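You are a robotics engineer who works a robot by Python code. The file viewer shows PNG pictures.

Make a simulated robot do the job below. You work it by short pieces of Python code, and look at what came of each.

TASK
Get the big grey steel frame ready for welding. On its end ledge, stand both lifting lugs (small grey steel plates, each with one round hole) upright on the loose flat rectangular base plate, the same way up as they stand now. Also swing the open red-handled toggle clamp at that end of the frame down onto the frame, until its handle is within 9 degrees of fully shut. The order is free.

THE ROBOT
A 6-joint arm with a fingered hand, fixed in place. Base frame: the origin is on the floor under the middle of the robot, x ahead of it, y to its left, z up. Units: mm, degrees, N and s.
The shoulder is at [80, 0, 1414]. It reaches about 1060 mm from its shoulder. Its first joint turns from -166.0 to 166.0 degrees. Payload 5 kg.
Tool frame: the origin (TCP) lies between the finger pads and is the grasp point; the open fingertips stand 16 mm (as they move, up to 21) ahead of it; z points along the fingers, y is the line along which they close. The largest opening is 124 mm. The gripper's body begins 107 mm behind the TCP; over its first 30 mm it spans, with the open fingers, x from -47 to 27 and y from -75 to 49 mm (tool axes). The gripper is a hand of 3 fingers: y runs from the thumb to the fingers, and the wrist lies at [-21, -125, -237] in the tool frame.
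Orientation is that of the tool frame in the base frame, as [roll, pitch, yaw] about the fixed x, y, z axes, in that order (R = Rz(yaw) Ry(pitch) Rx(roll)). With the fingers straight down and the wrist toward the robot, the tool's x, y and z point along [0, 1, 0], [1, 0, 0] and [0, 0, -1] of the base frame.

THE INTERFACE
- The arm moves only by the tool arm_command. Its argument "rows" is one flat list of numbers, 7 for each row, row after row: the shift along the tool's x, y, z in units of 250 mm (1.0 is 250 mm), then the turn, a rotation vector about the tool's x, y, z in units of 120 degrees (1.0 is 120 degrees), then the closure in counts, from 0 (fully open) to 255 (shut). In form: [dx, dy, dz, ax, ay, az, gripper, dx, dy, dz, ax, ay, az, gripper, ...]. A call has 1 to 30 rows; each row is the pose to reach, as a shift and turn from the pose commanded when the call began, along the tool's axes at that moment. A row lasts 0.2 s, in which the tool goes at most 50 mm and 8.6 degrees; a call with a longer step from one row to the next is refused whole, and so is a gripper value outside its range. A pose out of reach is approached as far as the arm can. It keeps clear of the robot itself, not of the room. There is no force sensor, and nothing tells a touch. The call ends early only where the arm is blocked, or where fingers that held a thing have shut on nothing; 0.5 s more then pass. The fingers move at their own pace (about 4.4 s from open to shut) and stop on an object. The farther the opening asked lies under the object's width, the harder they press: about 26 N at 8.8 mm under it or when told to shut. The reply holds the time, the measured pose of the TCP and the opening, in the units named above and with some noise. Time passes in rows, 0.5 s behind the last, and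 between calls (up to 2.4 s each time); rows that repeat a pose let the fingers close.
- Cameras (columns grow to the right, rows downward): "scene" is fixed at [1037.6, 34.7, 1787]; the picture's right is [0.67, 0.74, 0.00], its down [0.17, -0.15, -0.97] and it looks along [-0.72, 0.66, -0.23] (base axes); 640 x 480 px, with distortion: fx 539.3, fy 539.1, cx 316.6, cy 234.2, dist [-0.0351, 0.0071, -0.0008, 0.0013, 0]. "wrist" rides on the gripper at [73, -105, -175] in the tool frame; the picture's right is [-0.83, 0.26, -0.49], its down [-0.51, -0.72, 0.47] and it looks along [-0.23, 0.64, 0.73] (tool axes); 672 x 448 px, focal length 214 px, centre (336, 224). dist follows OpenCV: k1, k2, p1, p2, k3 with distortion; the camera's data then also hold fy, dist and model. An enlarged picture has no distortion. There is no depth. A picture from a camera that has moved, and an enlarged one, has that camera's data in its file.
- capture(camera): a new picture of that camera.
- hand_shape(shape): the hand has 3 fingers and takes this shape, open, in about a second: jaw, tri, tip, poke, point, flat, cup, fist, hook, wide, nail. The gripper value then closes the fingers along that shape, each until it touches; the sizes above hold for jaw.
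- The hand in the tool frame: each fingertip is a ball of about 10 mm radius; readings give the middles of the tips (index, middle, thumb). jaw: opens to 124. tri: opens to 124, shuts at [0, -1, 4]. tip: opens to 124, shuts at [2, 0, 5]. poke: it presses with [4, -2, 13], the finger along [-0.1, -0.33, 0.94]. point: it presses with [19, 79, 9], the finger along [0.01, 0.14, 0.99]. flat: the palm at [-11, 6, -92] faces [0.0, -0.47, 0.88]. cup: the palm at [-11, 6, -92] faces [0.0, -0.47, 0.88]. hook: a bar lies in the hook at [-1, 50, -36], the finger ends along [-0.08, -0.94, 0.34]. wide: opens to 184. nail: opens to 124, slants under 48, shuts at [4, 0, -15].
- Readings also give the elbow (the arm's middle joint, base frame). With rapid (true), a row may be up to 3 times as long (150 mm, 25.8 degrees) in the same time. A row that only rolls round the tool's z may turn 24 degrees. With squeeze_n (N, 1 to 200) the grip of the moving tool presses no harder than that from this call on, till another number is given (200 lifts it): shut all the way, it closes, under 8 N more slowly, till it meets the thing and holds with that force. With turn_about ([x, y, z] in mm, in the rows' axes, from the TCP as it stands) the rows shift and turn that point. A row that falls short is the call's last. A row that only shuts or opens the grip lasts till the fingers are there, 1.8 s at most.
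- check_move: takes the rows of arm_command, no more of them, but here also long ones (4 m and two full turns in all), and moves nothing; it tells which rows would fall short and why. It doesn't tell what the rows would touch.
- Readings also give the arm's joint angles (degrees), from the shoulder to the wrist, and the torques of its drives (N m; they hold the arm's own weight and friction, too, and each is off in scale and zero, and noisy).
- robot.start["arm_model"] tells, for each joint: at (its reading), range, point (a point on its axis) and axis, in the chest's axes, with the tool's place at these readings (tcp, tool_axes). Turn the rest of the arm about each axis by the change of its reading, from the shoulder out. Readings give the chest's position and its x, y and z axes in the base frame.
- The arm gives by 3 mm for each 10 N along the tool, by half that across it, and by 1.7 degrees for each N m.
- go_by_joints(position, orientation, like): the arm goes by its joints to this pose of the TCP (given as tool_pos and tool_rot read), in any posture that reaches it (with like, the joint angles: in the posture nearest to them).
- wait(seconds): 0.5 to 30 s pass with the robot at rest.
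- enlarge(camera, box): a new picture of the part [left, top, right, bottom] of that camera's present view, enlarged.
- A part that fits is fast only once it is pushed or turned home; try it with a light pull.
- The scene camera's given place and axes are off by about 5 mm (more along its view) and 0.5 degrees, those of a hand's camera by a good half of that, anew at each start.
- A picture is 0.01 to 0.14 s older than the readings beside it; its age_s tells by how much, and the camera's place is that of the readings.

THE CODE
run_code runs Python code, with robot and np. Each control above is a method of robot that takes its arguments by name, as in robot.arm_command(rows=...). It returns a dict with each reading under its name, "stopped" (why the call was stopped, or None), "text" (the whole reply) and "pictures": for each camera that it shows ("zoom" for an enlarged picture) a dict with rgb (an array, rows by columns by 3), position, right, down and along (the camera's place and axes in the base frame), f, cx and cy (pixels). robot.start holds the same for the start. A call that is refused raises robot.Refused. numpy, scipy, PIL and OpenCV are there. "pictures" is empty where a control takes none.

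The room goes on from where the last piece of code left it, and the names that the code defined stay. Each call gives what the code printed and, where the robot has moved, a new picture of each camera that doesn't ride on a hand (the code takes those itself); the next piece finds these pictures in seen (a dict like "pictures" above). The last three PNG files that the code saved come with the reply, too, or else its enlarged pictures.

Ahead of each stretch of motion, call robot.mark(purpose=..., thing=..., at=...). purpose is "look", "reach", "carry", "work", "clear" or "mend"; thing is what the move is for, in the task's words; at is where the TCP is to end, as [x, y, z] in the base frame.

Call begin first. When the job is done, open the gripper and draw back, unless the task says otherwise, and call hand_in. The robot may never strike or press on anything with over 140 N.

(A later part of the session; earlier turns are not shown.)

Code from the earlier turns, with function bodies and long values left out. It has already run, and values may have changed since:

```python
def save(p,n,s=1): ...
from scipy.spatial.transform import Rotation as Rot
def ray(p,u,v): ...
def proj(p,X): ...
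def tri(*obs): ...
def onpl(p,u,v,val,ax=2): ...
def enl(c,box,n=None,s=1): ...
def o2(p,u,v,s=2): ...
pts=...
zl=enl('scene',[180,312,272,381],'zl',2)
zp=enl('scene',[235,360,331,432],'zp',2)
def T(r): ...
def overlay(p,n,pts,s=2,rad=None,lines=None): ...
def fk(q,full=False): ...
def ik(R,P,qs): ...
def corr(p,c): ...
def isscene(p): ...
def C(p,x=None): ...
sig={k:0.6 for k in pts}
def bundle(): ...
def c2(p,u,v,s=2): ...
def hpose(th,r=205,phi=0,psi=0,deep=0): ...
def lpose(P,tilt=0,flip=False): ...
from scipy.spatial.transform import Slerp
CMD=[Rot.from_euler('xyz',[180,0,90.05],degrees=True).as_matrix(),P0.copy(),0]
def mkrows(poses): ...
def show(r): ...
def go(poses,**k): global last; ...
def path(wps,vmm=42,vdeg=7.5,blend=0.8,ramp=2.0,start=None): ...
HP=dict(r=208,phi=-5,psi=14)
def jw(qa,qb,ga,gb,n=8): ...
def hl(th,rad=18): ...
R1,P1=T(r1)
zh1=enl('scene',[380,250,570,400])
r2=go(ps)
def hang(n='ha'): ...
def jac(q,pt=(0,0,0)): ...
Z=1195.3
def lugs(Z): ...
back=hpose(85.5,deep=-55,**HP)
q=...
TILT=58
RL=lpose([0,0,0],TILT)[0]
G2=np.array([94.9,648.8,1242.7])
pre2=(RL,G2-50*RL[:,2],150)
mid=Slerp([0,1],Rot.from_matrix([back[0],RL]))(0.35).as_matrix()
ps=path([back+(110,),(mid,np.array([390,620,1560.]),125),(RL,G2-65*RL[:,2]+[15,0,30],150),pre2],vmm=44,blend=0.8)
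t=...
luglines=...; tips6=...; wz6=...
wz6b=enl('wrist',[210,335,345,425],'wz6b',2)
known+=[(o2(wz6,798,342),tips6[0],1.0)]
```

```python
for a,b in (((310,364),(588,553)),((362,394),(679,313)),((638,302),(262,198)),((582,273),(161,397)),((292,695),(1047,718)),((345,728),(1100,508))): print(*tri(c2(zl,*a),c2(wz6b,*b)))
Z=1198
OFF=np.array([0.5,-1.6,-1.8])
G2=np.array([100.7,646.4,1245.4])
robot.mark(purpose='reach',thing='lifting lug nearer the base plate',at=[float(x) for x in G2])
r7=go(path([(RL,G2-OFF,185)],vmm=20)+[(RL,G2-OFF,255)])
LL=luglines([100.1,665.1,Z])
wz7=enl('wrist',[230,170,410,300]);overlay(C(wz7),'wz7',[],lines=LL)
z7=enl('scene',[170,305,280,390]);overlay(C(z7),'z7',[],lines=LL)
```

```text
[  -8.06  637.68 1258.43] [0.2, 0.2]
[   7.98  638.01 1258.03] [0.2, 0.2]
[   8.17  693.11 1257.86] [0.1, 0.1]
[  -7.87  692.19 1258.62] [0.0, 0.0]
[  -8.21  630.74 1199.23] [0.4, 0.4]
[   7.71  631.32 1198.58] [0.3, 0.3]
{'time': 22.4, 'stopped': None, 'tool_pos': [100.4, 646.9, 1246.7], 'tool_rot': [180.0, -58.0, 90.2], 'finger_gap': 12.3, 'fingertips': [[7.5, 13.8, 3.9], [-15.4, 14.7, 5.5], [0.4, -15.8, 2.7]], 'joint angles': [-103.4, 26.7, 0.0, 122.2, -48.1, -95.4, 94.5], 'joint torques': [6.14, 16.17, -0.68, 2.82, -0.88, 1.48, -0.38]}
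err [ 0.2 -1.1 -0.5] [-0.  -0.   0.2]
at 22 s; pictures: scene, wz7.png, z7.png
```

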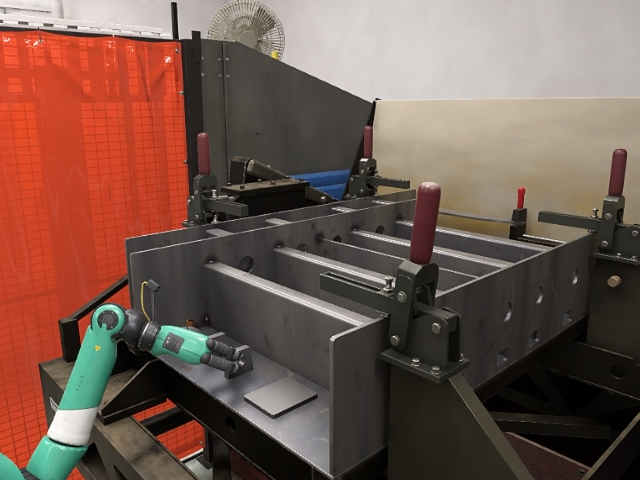

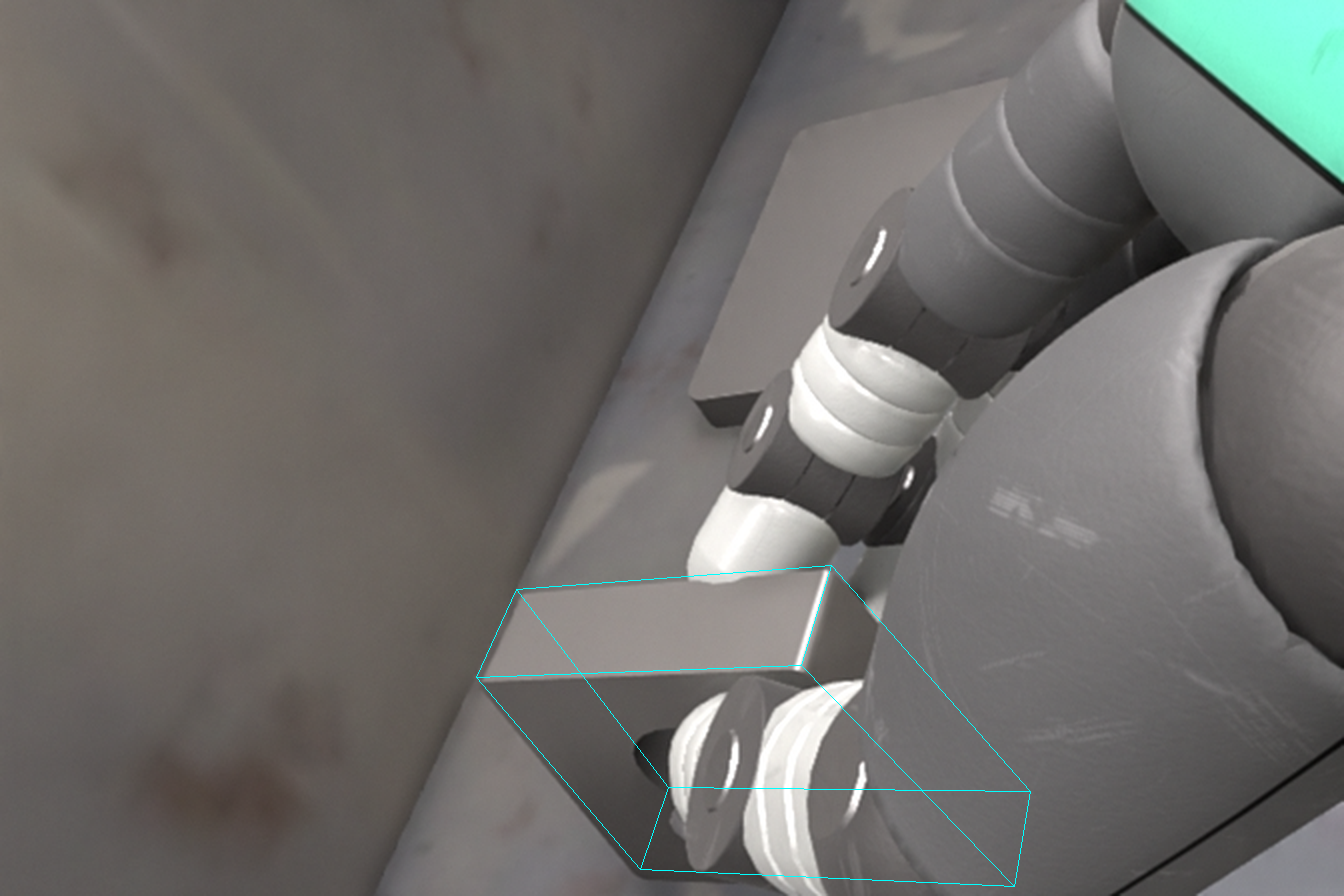

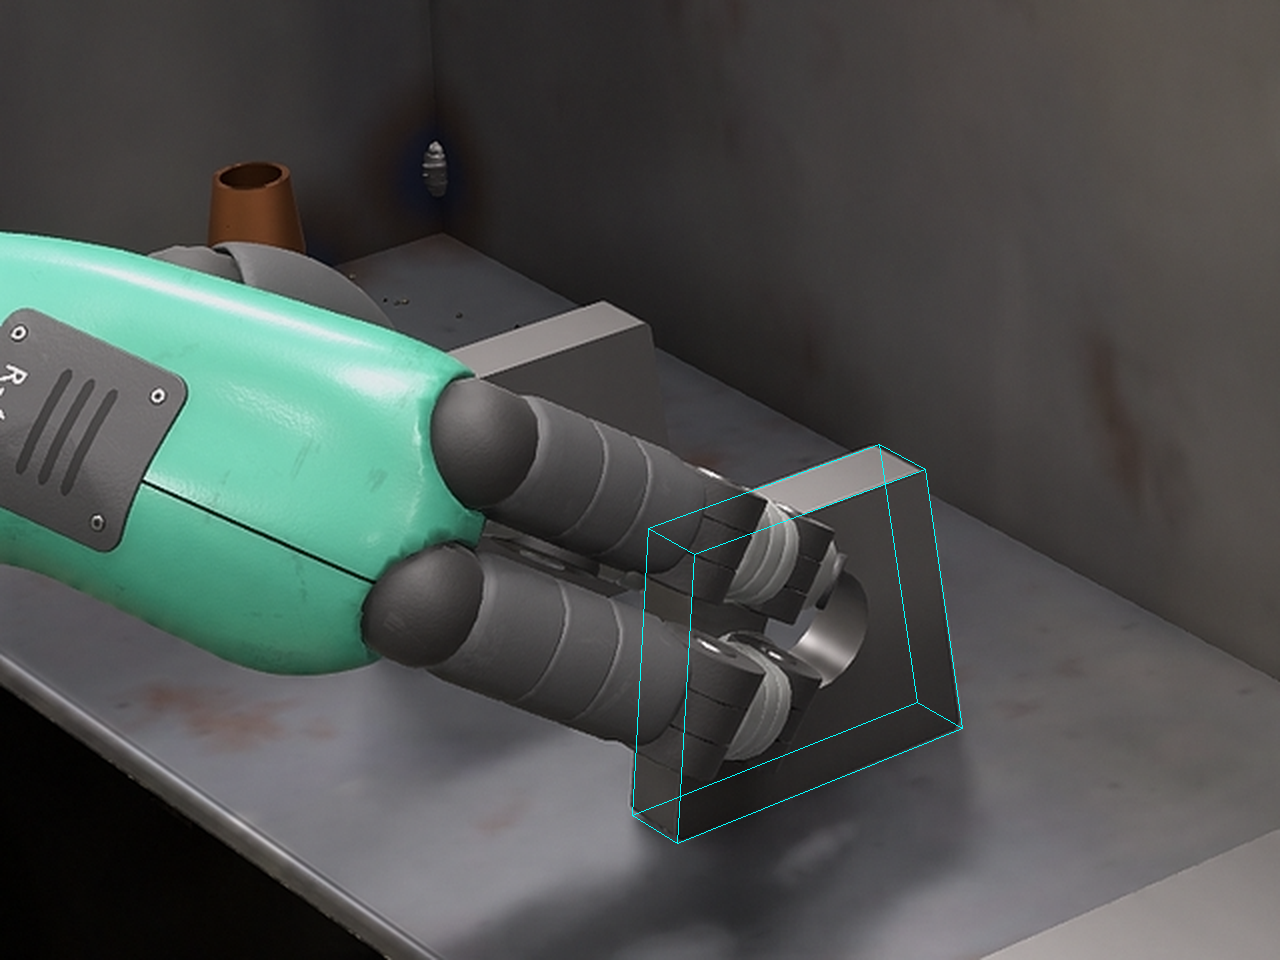

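```python
R7,P7=T(r7)
for n,a,b in (('iDIP',(790,505),(757,425)),('iPIP',(705,472),(868,255)),('mDIP',(770,652),(903,487))):
    X,e=tri(c2(z7,*a),c2(wz7,*b));print(n,X,e,R7.T@(X-P7))
R2,P2=T(r2)
for n,uv,xt in (('mPIP',(607,873),-8),('iPIP',(682,768),20),('iDIP',(797,745),19),('mDIP',(733,815),-7)):
    o,d=ray(*c2(zh1,*uv));o=R1.T@(o-P1);d=R1.T@d;print(n,o+d*(xt-o[0])/d[0])
o,d=ray(*c2(z7,715,647));o=R7.T@(o-P7);d=R7.T@d
for xt in (-6,-9,-12):print(o+d*(xt-o[0])/d[0])
```

```text
iDIP [ 125.01  648.35 1270.27] [0.4, 0.4] [ 20.71  24.62 -11.34]
iPIP [ 134.34  623.55 1288.96] [0.2, 0.2] [ 23.4   33.85 -42.29]
mDIP [ 132.37  637.5  1245.57] [0.2, 0.2] [-6.   31.94 -7.47]
mPIP [ -8.    78.14 -46.05]
iPIP [ 20.    59.57 -43.7 ]
iDIP [ 19.    62.81 -14.01]
mDIP [ -7.    75.8  -12.34]
[ -6.    44.4  -31.74]
[ -9.    24.81 -14.73]
[-12.     5.22   2.28]
at 22 s; pictures: none, as the robot has not moved
```

```python
C2=CMD[1].copy()
D2=np.array([278.5-100.1,675.5-665.1,10])
robot.mark(purpose='carry',thing='first lifting lug onto the base plate',at=[float(x) for x in P7+D2])
ps=path([(RL,C2+[3,0,36],255),(RL,C2+D2+[-4,0,30],255),(RL,C2+D2+[0,0,8],255)],vmm=26,blend=0.9,ramp=3)
for p in ps: print(p[1])
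r8=go(ps)
R8,P8=T(r8)
LL=luglines(np.array([100.1,665.1,Z])+P8-P7)
wz8=enl('wrist',[230,170,410,320]);overlay(C(wz8),'wz8',[],lines=LL)
z8=enl('scene',[225,340,335,425]);overlay(C(z8),'z8',[],lines=LL)
```

```text
[ 100.56  648.   1251.53]
[ 101.63  648.   1264.37]
[ 110.63  648.48 1278.02]
[ 131.23  649.7  1283.85]
[ 156.76  651.25 1284.45]
[ 182.29  652.8  1285.05]
[ 207.82  654.35 1285.64]
[ 233.35  655.9  1286.24]
[ 258.02  657.38 1285.78]
[ 273.62  658.25 1279.4 ]
[ 277.85  658.4  1269.31]
[ 278.6  658.4 1265.2]
{'time': 25.3, 'stopped': None, 'tool_pos': [279.5, 658.3, 1265.3], 'tool_rot': [-179.9, -57.9, 90.1], 'finger_gap': 11.4, 'fingertips': [[8.9, 13.2, 4.8], [-15.7, 14.9, 4.1], [0.4, -15.8, 2.7]], 'joint angles': [-80.4, 29.4, 0.0, 121.7, -28.6, -90.1, 84.1], 'joint torques': [5.5, 19.23, -0.68, 4.93, -0.5, 2.51, -0.17]}
err [ 0.9 -0.1  0.1] [-0.1   0.05  0.18]
at 25 s; pictures: scene, wz8.png, z8.png
```

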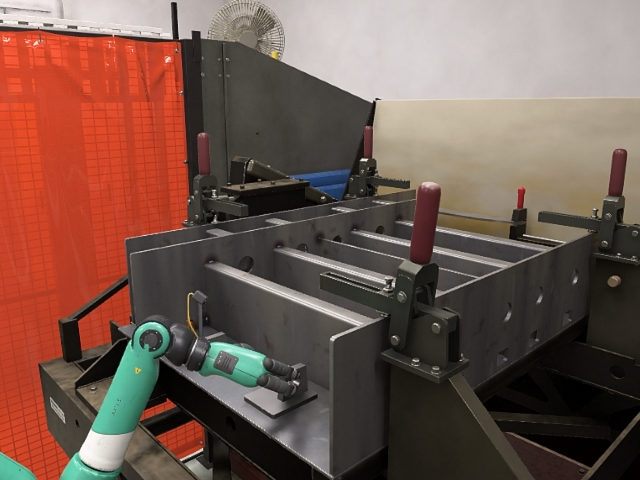

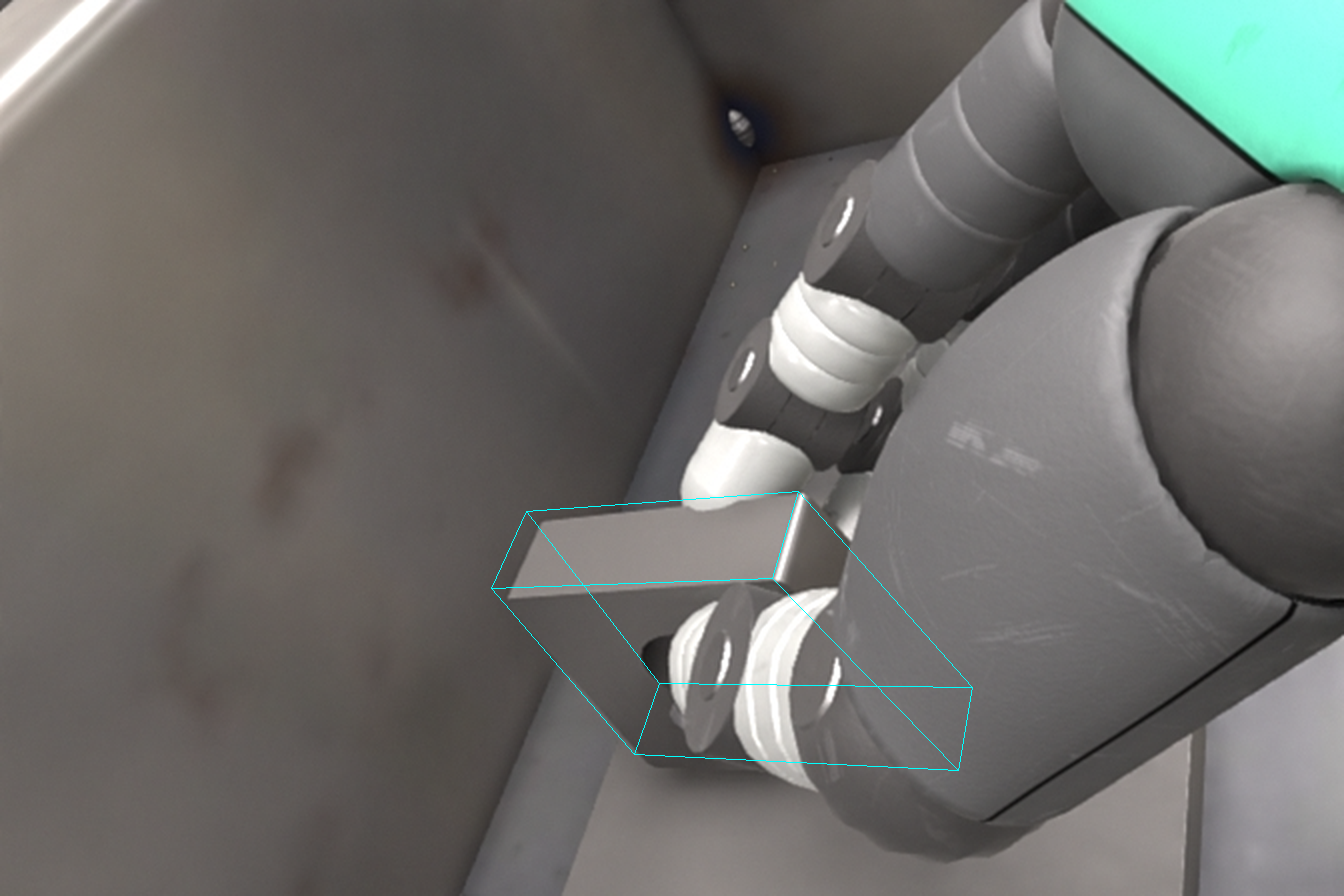

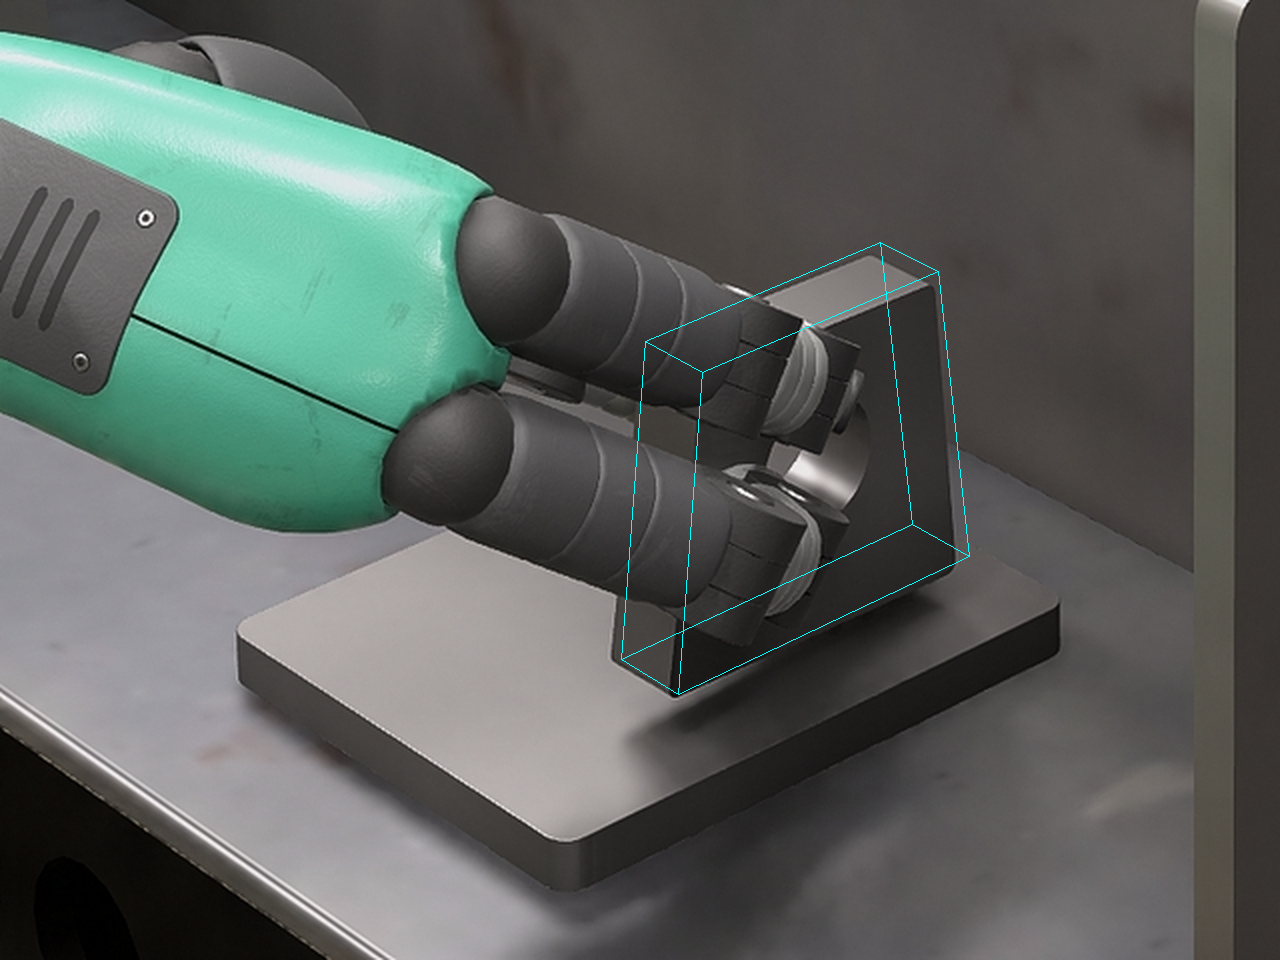

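```python
Pd=C2+D2+[0,0,-1]
r9=go([(RL,Pd+[0,0,h],255) for h in (6,3,1,0)])
R9,P9=T(r9);LL=luglines(np.array([100.1,665.1,Z])+P9-P7)
z9=enl('scene',[225,340,335,425]);overlay(C(z9),'z9',[],lines=LL)
if r9['stopped'] is None and abs(P9[2]-(P7[2]+10))<2:
    robot.mark(purpose='clear',thing='first lifting lug',at=[float(x) for x in P9-50*RL[:,2]])
    r10=go([(RL,Pd,170)])
    z10=enl('scene',[225,340,335,425]);overlay(C(z10),'z10',[],lines=LL)
    wz10=enl('wrist',[230,170,410,320]);overlay(C(wz10),'wz10',[],lines=LL)
```

```text
{'time': 26.4, 'stopped': None, 'tool_pos': [280.1, 657.2, 1258.3], 'tool_rot': [180.0, -57.9, 90.3], 'finger_gap': 11.4, 'fingertips': [[8.9, 13.2, 4.8], [-15.5, 15.3, 5.3], [0.4, -15.8, 2.7]], 'joint angles': [-80.4, 28.4, 0.0, 121.6, -28.6, -89.0, 84.7], 'joint torques': [5.53, 17.86, -0.72, 3.62, -0.42, 2.28, -0.23]}
err [ 1.5 -1.2  2.1] [-0.1 -0.   0.3]
{'time': 27.8, 'stopped': None, 'tool_pos': [279.6, 656.5, 1258.4], 'tool_rot': [-179.9, -58.1, 90.1], 'finger_gap': 39.9, 'fingertips': [[8.6, 30.5, 4.6], [-16.1, 30.4, 4.6], [-0.9, -31.2, 4.4]], 'joint angles': [-80.4, 28.3, 0.0, 121.6, -28.6, -88.9, 84.8], 'joint torques': [6.14, 16.71, -0.54, 3.0, -0.2, 1.5, -0.44]}
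err [ 1.  -1.9  2.2] [0.1  0.05 0.18]
at 28 s; pictures: scene, z9.png, z10.png, wz10.png
```

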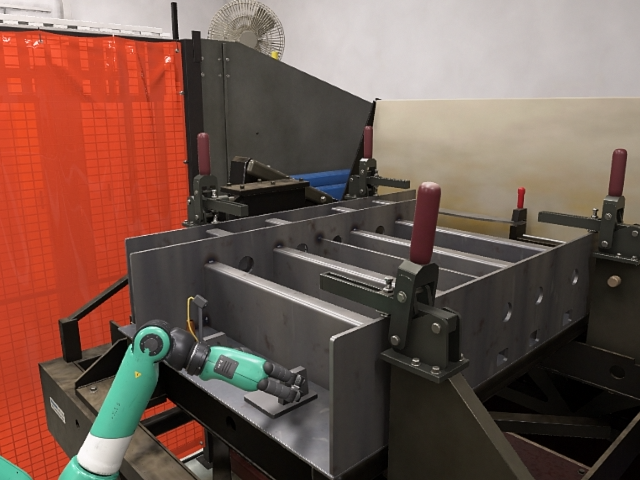

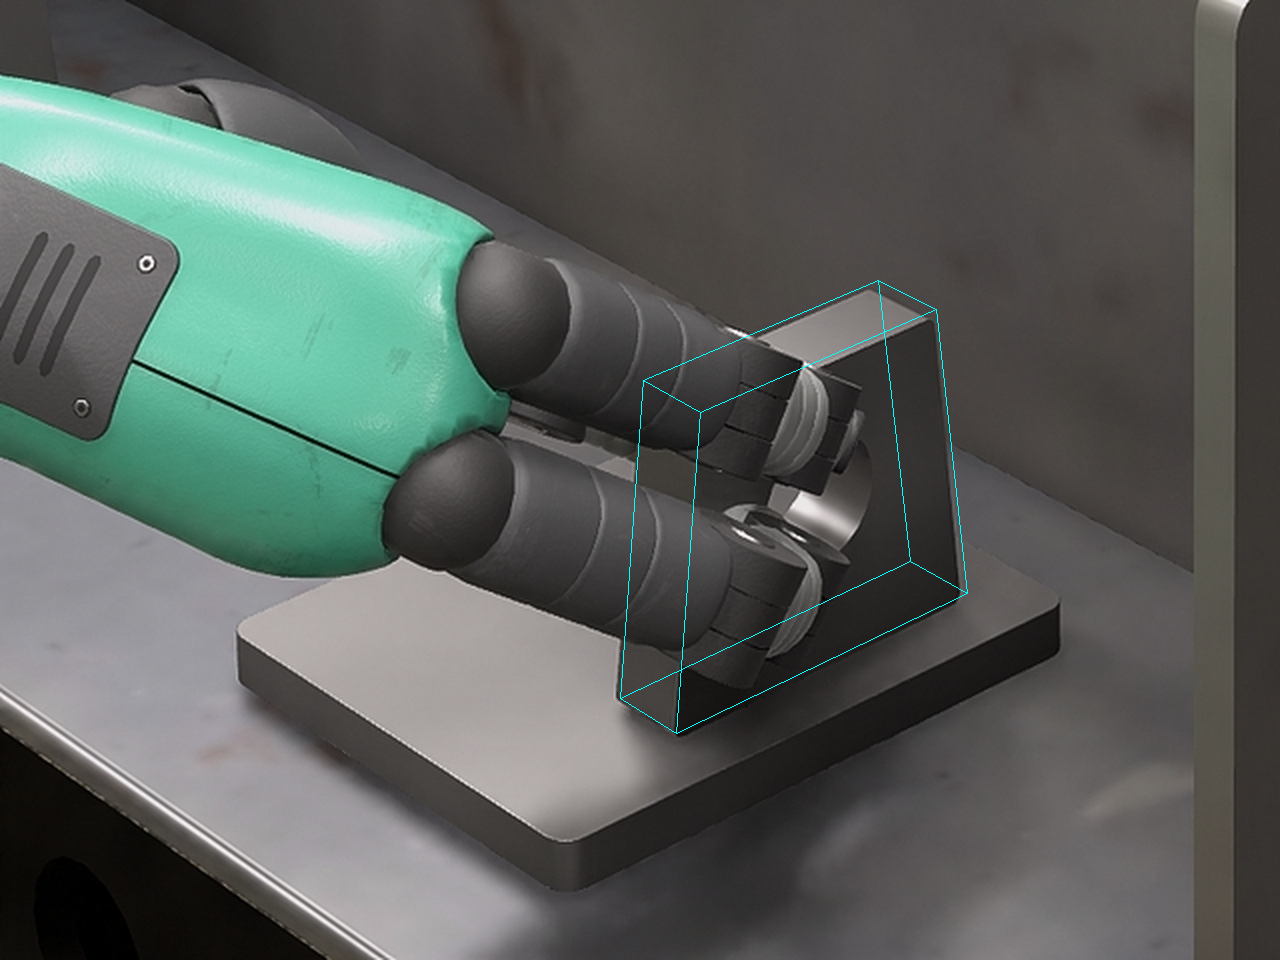

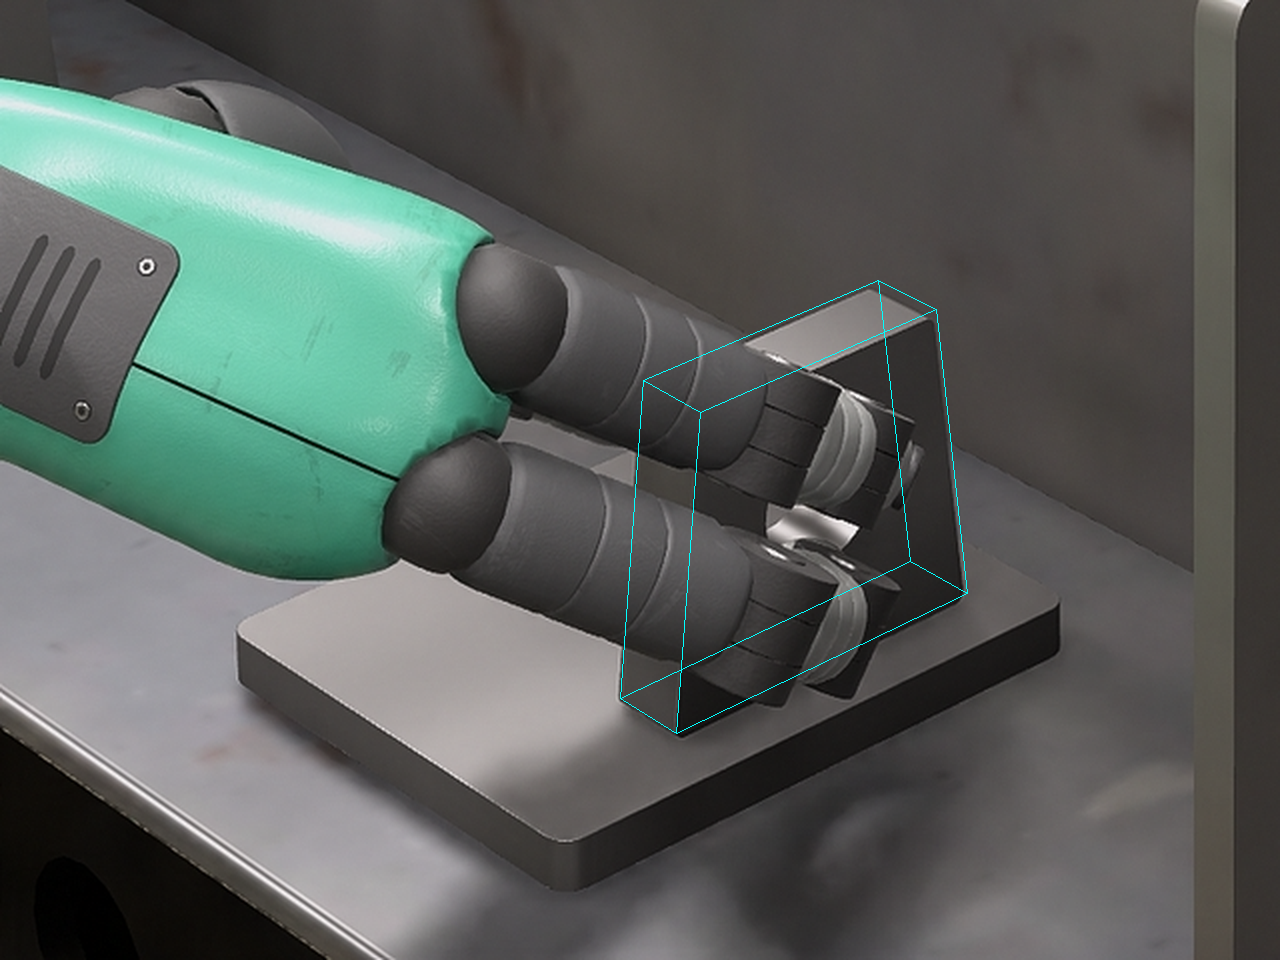

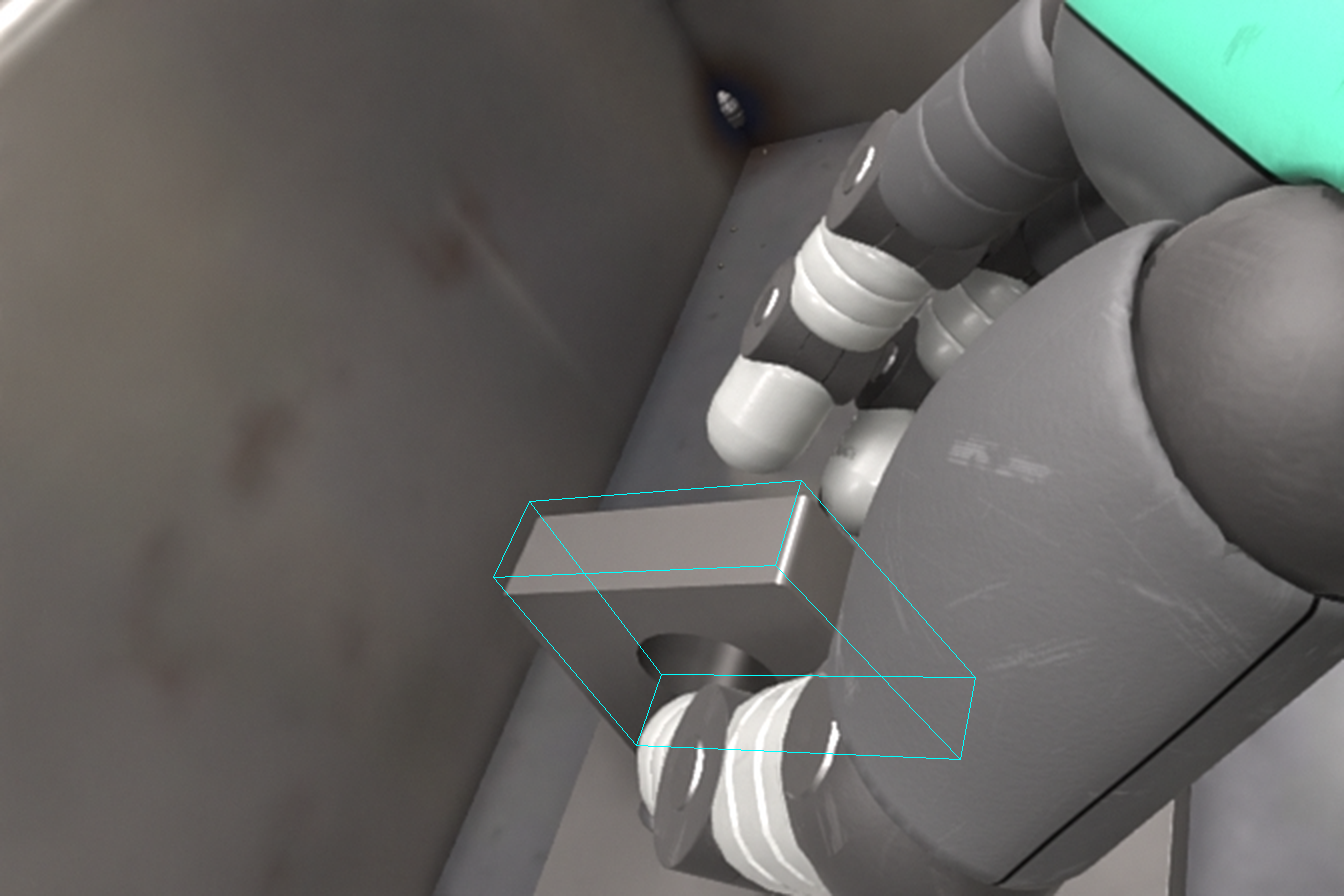

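```python
C1=C2+[-100.05,0.2,-0.5]
ps=path([(RL,Pd-58*RL[:,2],165),(RL,C1-58*RL[:,2],155),(RL,C1-14*RL[:,2],165),(RL,C1,180)],vmm=34,blend=0.7,ramp=3)
for p in ps: print(p[1],p[2])
t=robot.check_move(rows=mkrows(ps))['text'];print(t)
if t.startswith('every'):
    robot.mark(purpose='reach',thing='second lifting lug',at=[float(x) for x in C1])
    r11=go(ps)
    LL=luglines([0.05,665.3,Z])
    wz11=enl('wrist',[230,170,410,320]);overlay(C(wz11),'wz11',[],lines=LL)
    z11=enl('scene',[140,295,260,385]);overlay(C(z11),'z11',[],lines=LL)
```

```text
[ 278.6   653.66 1259.16] 169.5178464647765
[ 278.6   639.61 1267.94] 168.0902938408795
[ 275.43  618.85 1280.73] 165.71734212830893
[ 254.05  608.31 1286.1 ] 164.11840610540597
[ 221.19  607.11 1284.98] 162.9383470494157
[ 188.33  605.91 1283.86] 161.75828799342545
[ 155.48  604.7  1282.73] 160.57822893743523
[ 122.62  603.5  1281.61] 159.39816988144497
[  89.76  602.3  1280.49] 158.21811082545474
[  56.9   601.09 1279.37] 157.0380517694645
[  24.04  599.89 1278.25] 155.85799271347423
[   3.1   609.24 1271.21] 157.0407196486592
[   0.15  629.79 1258.21] 163.2468349389424
[   0.15  643.64 1249.55] 174.2425195499783
[   0.15  648.2  1246.7 ] 180.0
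every row is in reach
fingertips at the last pose, as now bent (base frame): [[31.0, 656.0, 1252.0], [31.0, 643.0, 1231.0], [-30.0, 650.0, 1244.0]]
{'time': 31.3, 'stopped': None, 'tool_pos': [-1.1, 649.2, 1246.7], 'tool_rot': [-180.0, -57.9, 90.1], 'finger_gap': 35.5, 'fingertips': [[8.6, 26.3, 5.3], [-15.6, 27.8, 5.2], [0.7, -25.4, 3.3]], 'joint angles': [-115.2, 29.9, 0.0, 115.8, -57.3, -98.5, 100.9], 'joint torques': [6.09, 16.83, -0.69, 2.8, -0.76, 1.34, -0.48]}
err [-1.25  1.    0.  ] [-0.1 -0.   0.1]
at 31 s; pictures: scene, wz11.png, z11.png
```

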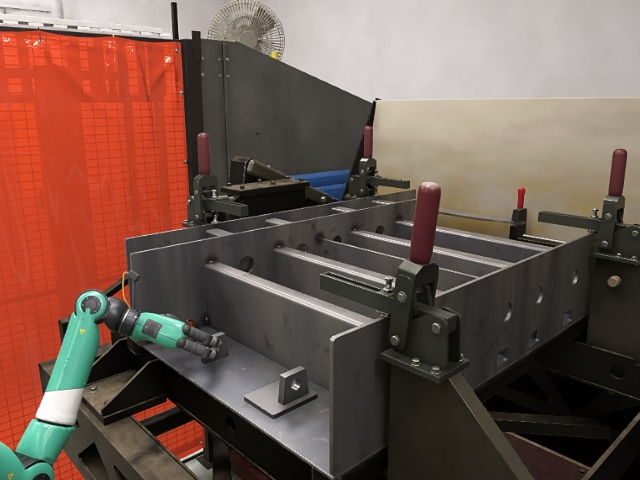

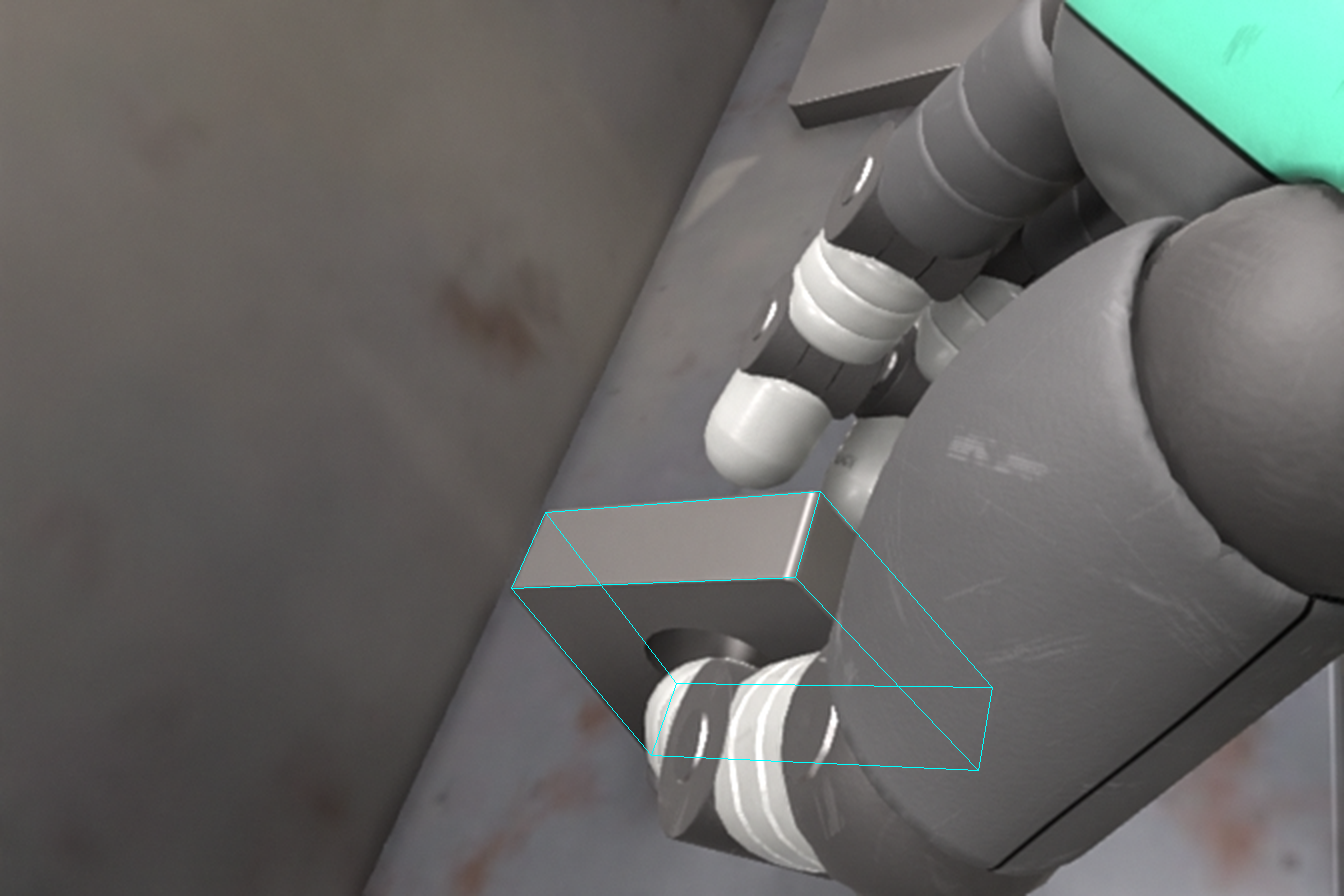

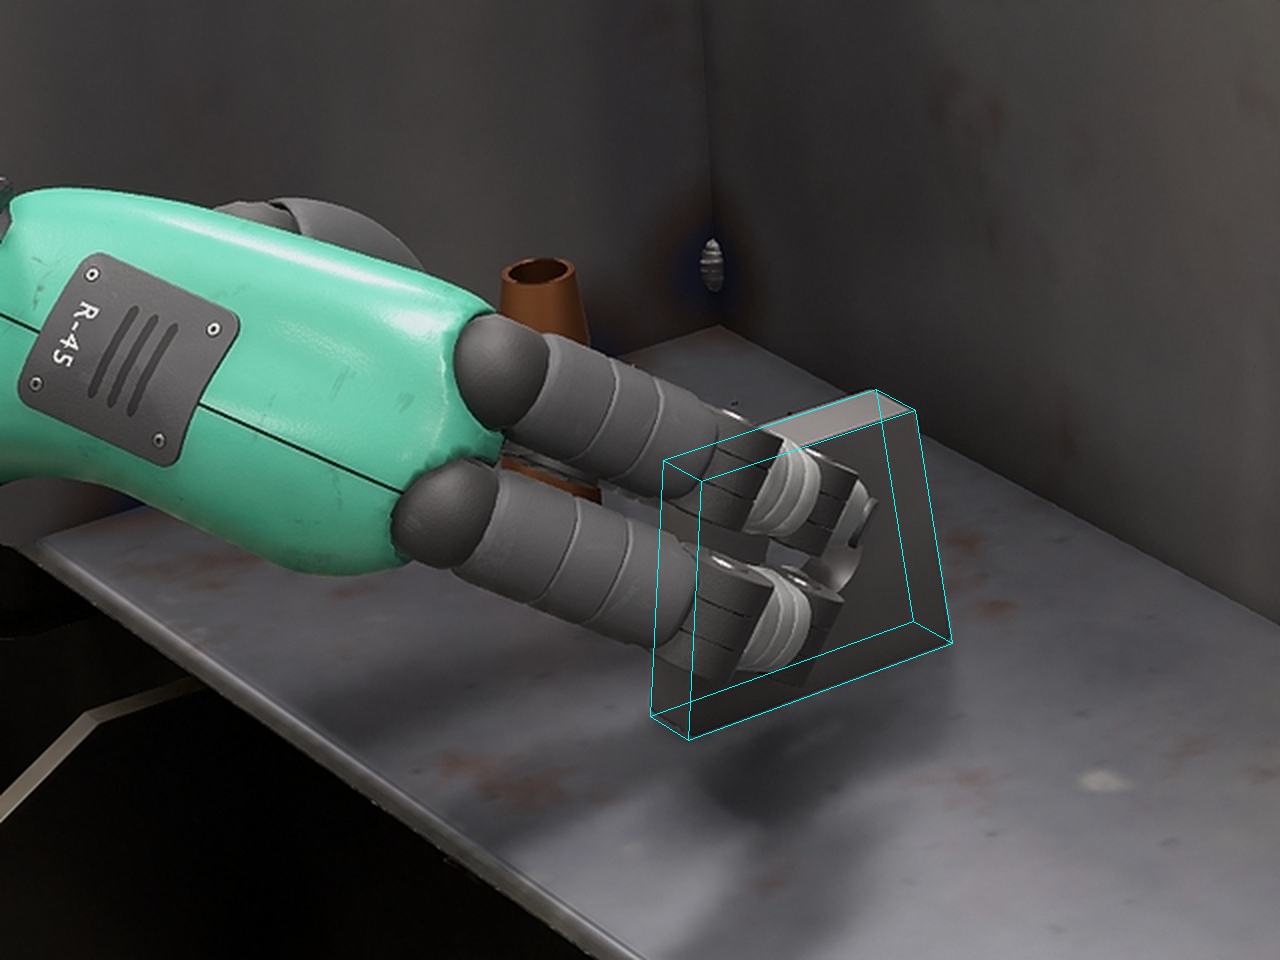

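```python
C1=C1+[1.3,-1.5,0]
r12=go([(RL,C1,192),(RL,C1,255)])
R12,P12=T(r12)
wz12=enl('wrist',[230,170,410,320]);overlay(C(wz12),'wz12',[],lines=LL)
z12=enl('scene',[180,315,330,425]);overlay(C(z12),'z12',[],lines=LL+luglines([279.3,675,1208])+luglines([222.5,653.5,1208]))
```

```text
{'time': 33.3, 'stopped': None, 'tool_pos': [0.7, 645.6, 1247.9], 'tool_rot': [-180.0, -58.0, 90.1], 'finger_gap': 9.0, 'fingertips': [[7.4, 11.2, 4.8], [-16.0, 13.4, 4.4], [0.8, -18.0, 2.7]], 'joint angles': [-115.0, 29.7, 0.0, 116.4, -57.2, -98.6, 100.6], 'joint torques': [5.98, 16.63, -0.8, 2.33, -0.69, 0.72, -0.59]}
err [-0.75 -1.1   1.2 ] [-0.   0.   0.1]
at 33 s; pictures: scene, wz12.png, z12.png
```

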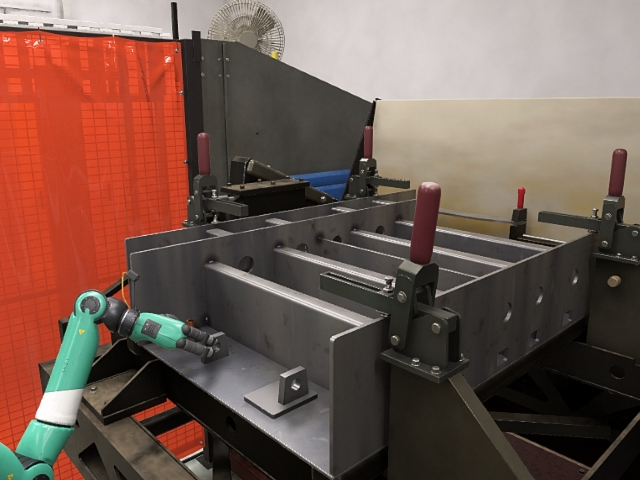

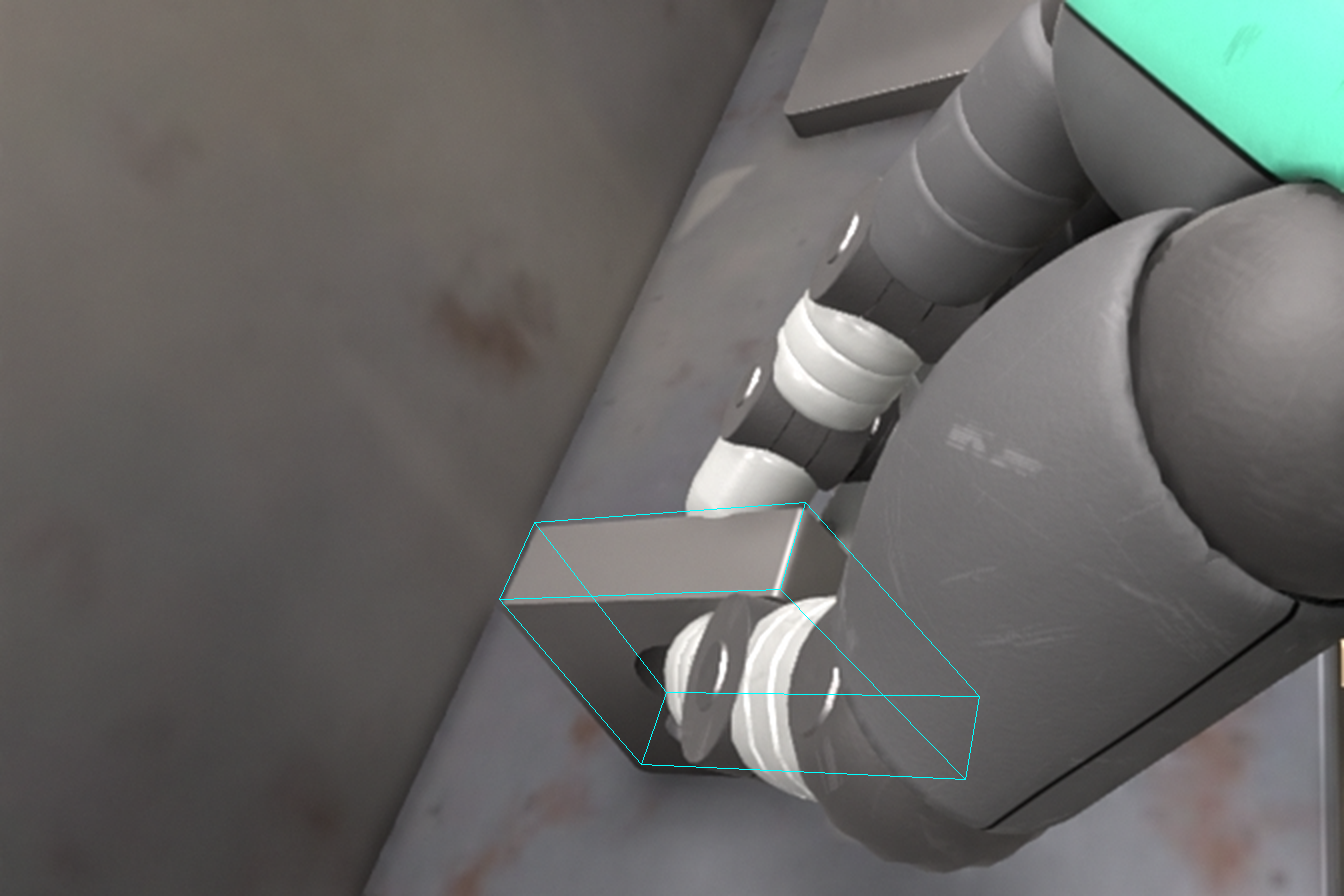

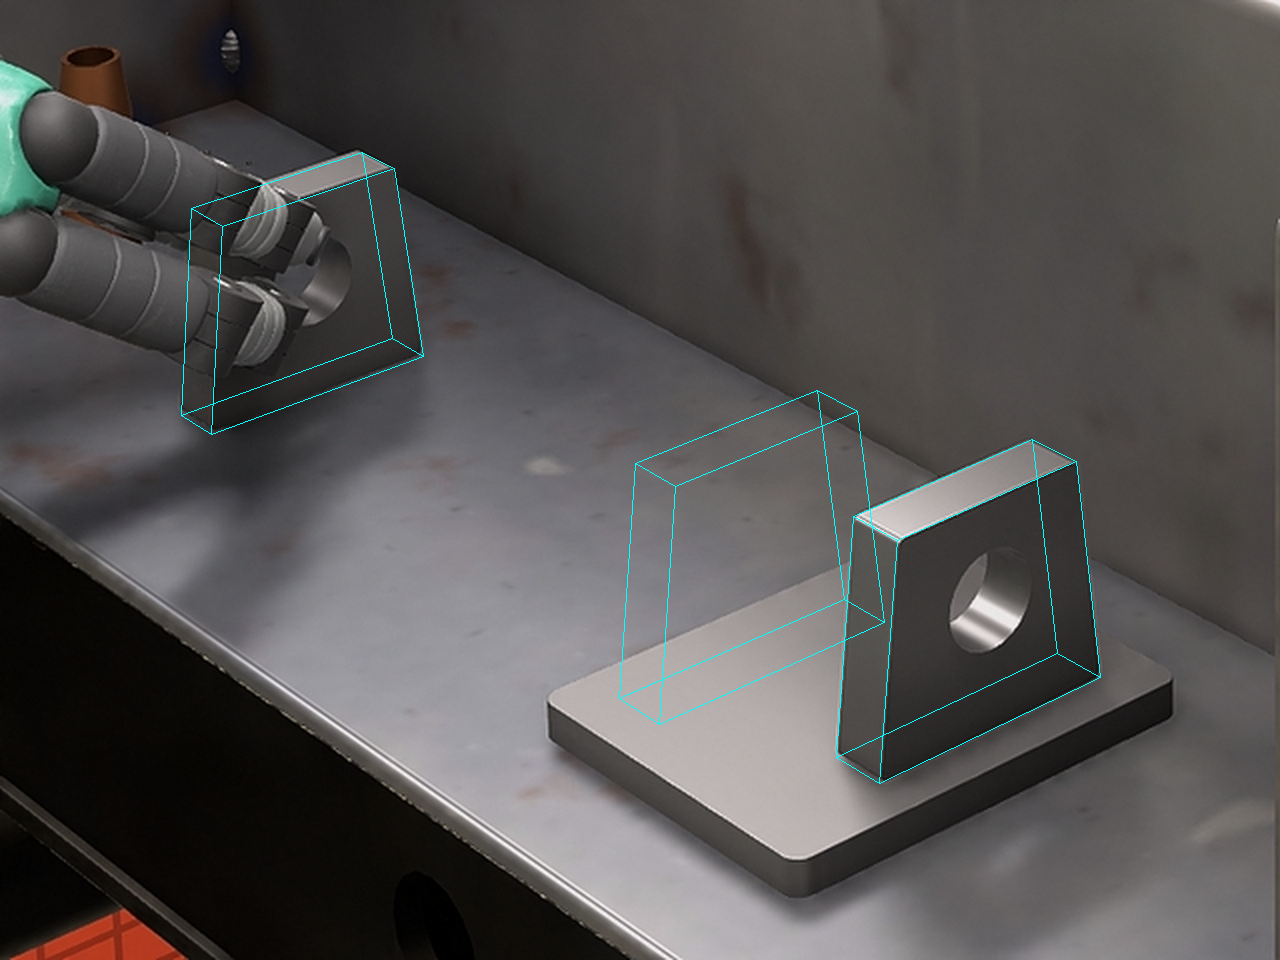

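```python
D1=np.array([221.0,653.5-665.3,10])
robot.mark(purpose='carry',thing='second lifting lug onto the base plate',at=[float(x) for x in P12+D1])
ps=path([(RL,C1+[3,0,36],255),(RL,C1+D1+[-4,0,30],255),(RL,C1+D1+[0,0,8],255)],vmm=26,blend=0.9,ramp=3)
r13=go(ps)
R13,P13=T(r13)
LL=luglines(np.array([0,665.3,Z])+P13-P12)
wz13=enl('wrist',[230,170,410,320]);overlay(C(wz13),'wz13',[],lines=LL)
z13=enl('scene',[215,335,335,425]);overlay(C(z13),'z13',[],lines=LL)
```

```text
{'time': 36.4, 'stopped': None, 'tool_pos': [223.2, 633.7, 1265.7], 'tool_rot': [179.5, -58.0, 90.3], 'finger_gap': 9.0, 'fingertips': [[8.2, 12.5, 4.0], [-16.0, 13.4, 4.4], [0.8, -18.0, 2.7]], 'joint angles': [-87.6, 26.8, 0.0, 126.8, -35.4, -93.7, 85.7], 'joint torques': [5.42, 18.0, -0.62, 4.02, -0.6, 2.61, -0.15]}
err [ 0.75 -1.2   1.  ] [ 0.   -0.26 -0.12]
at 36 s; pictures: scene, wz13.png, z13.png
```

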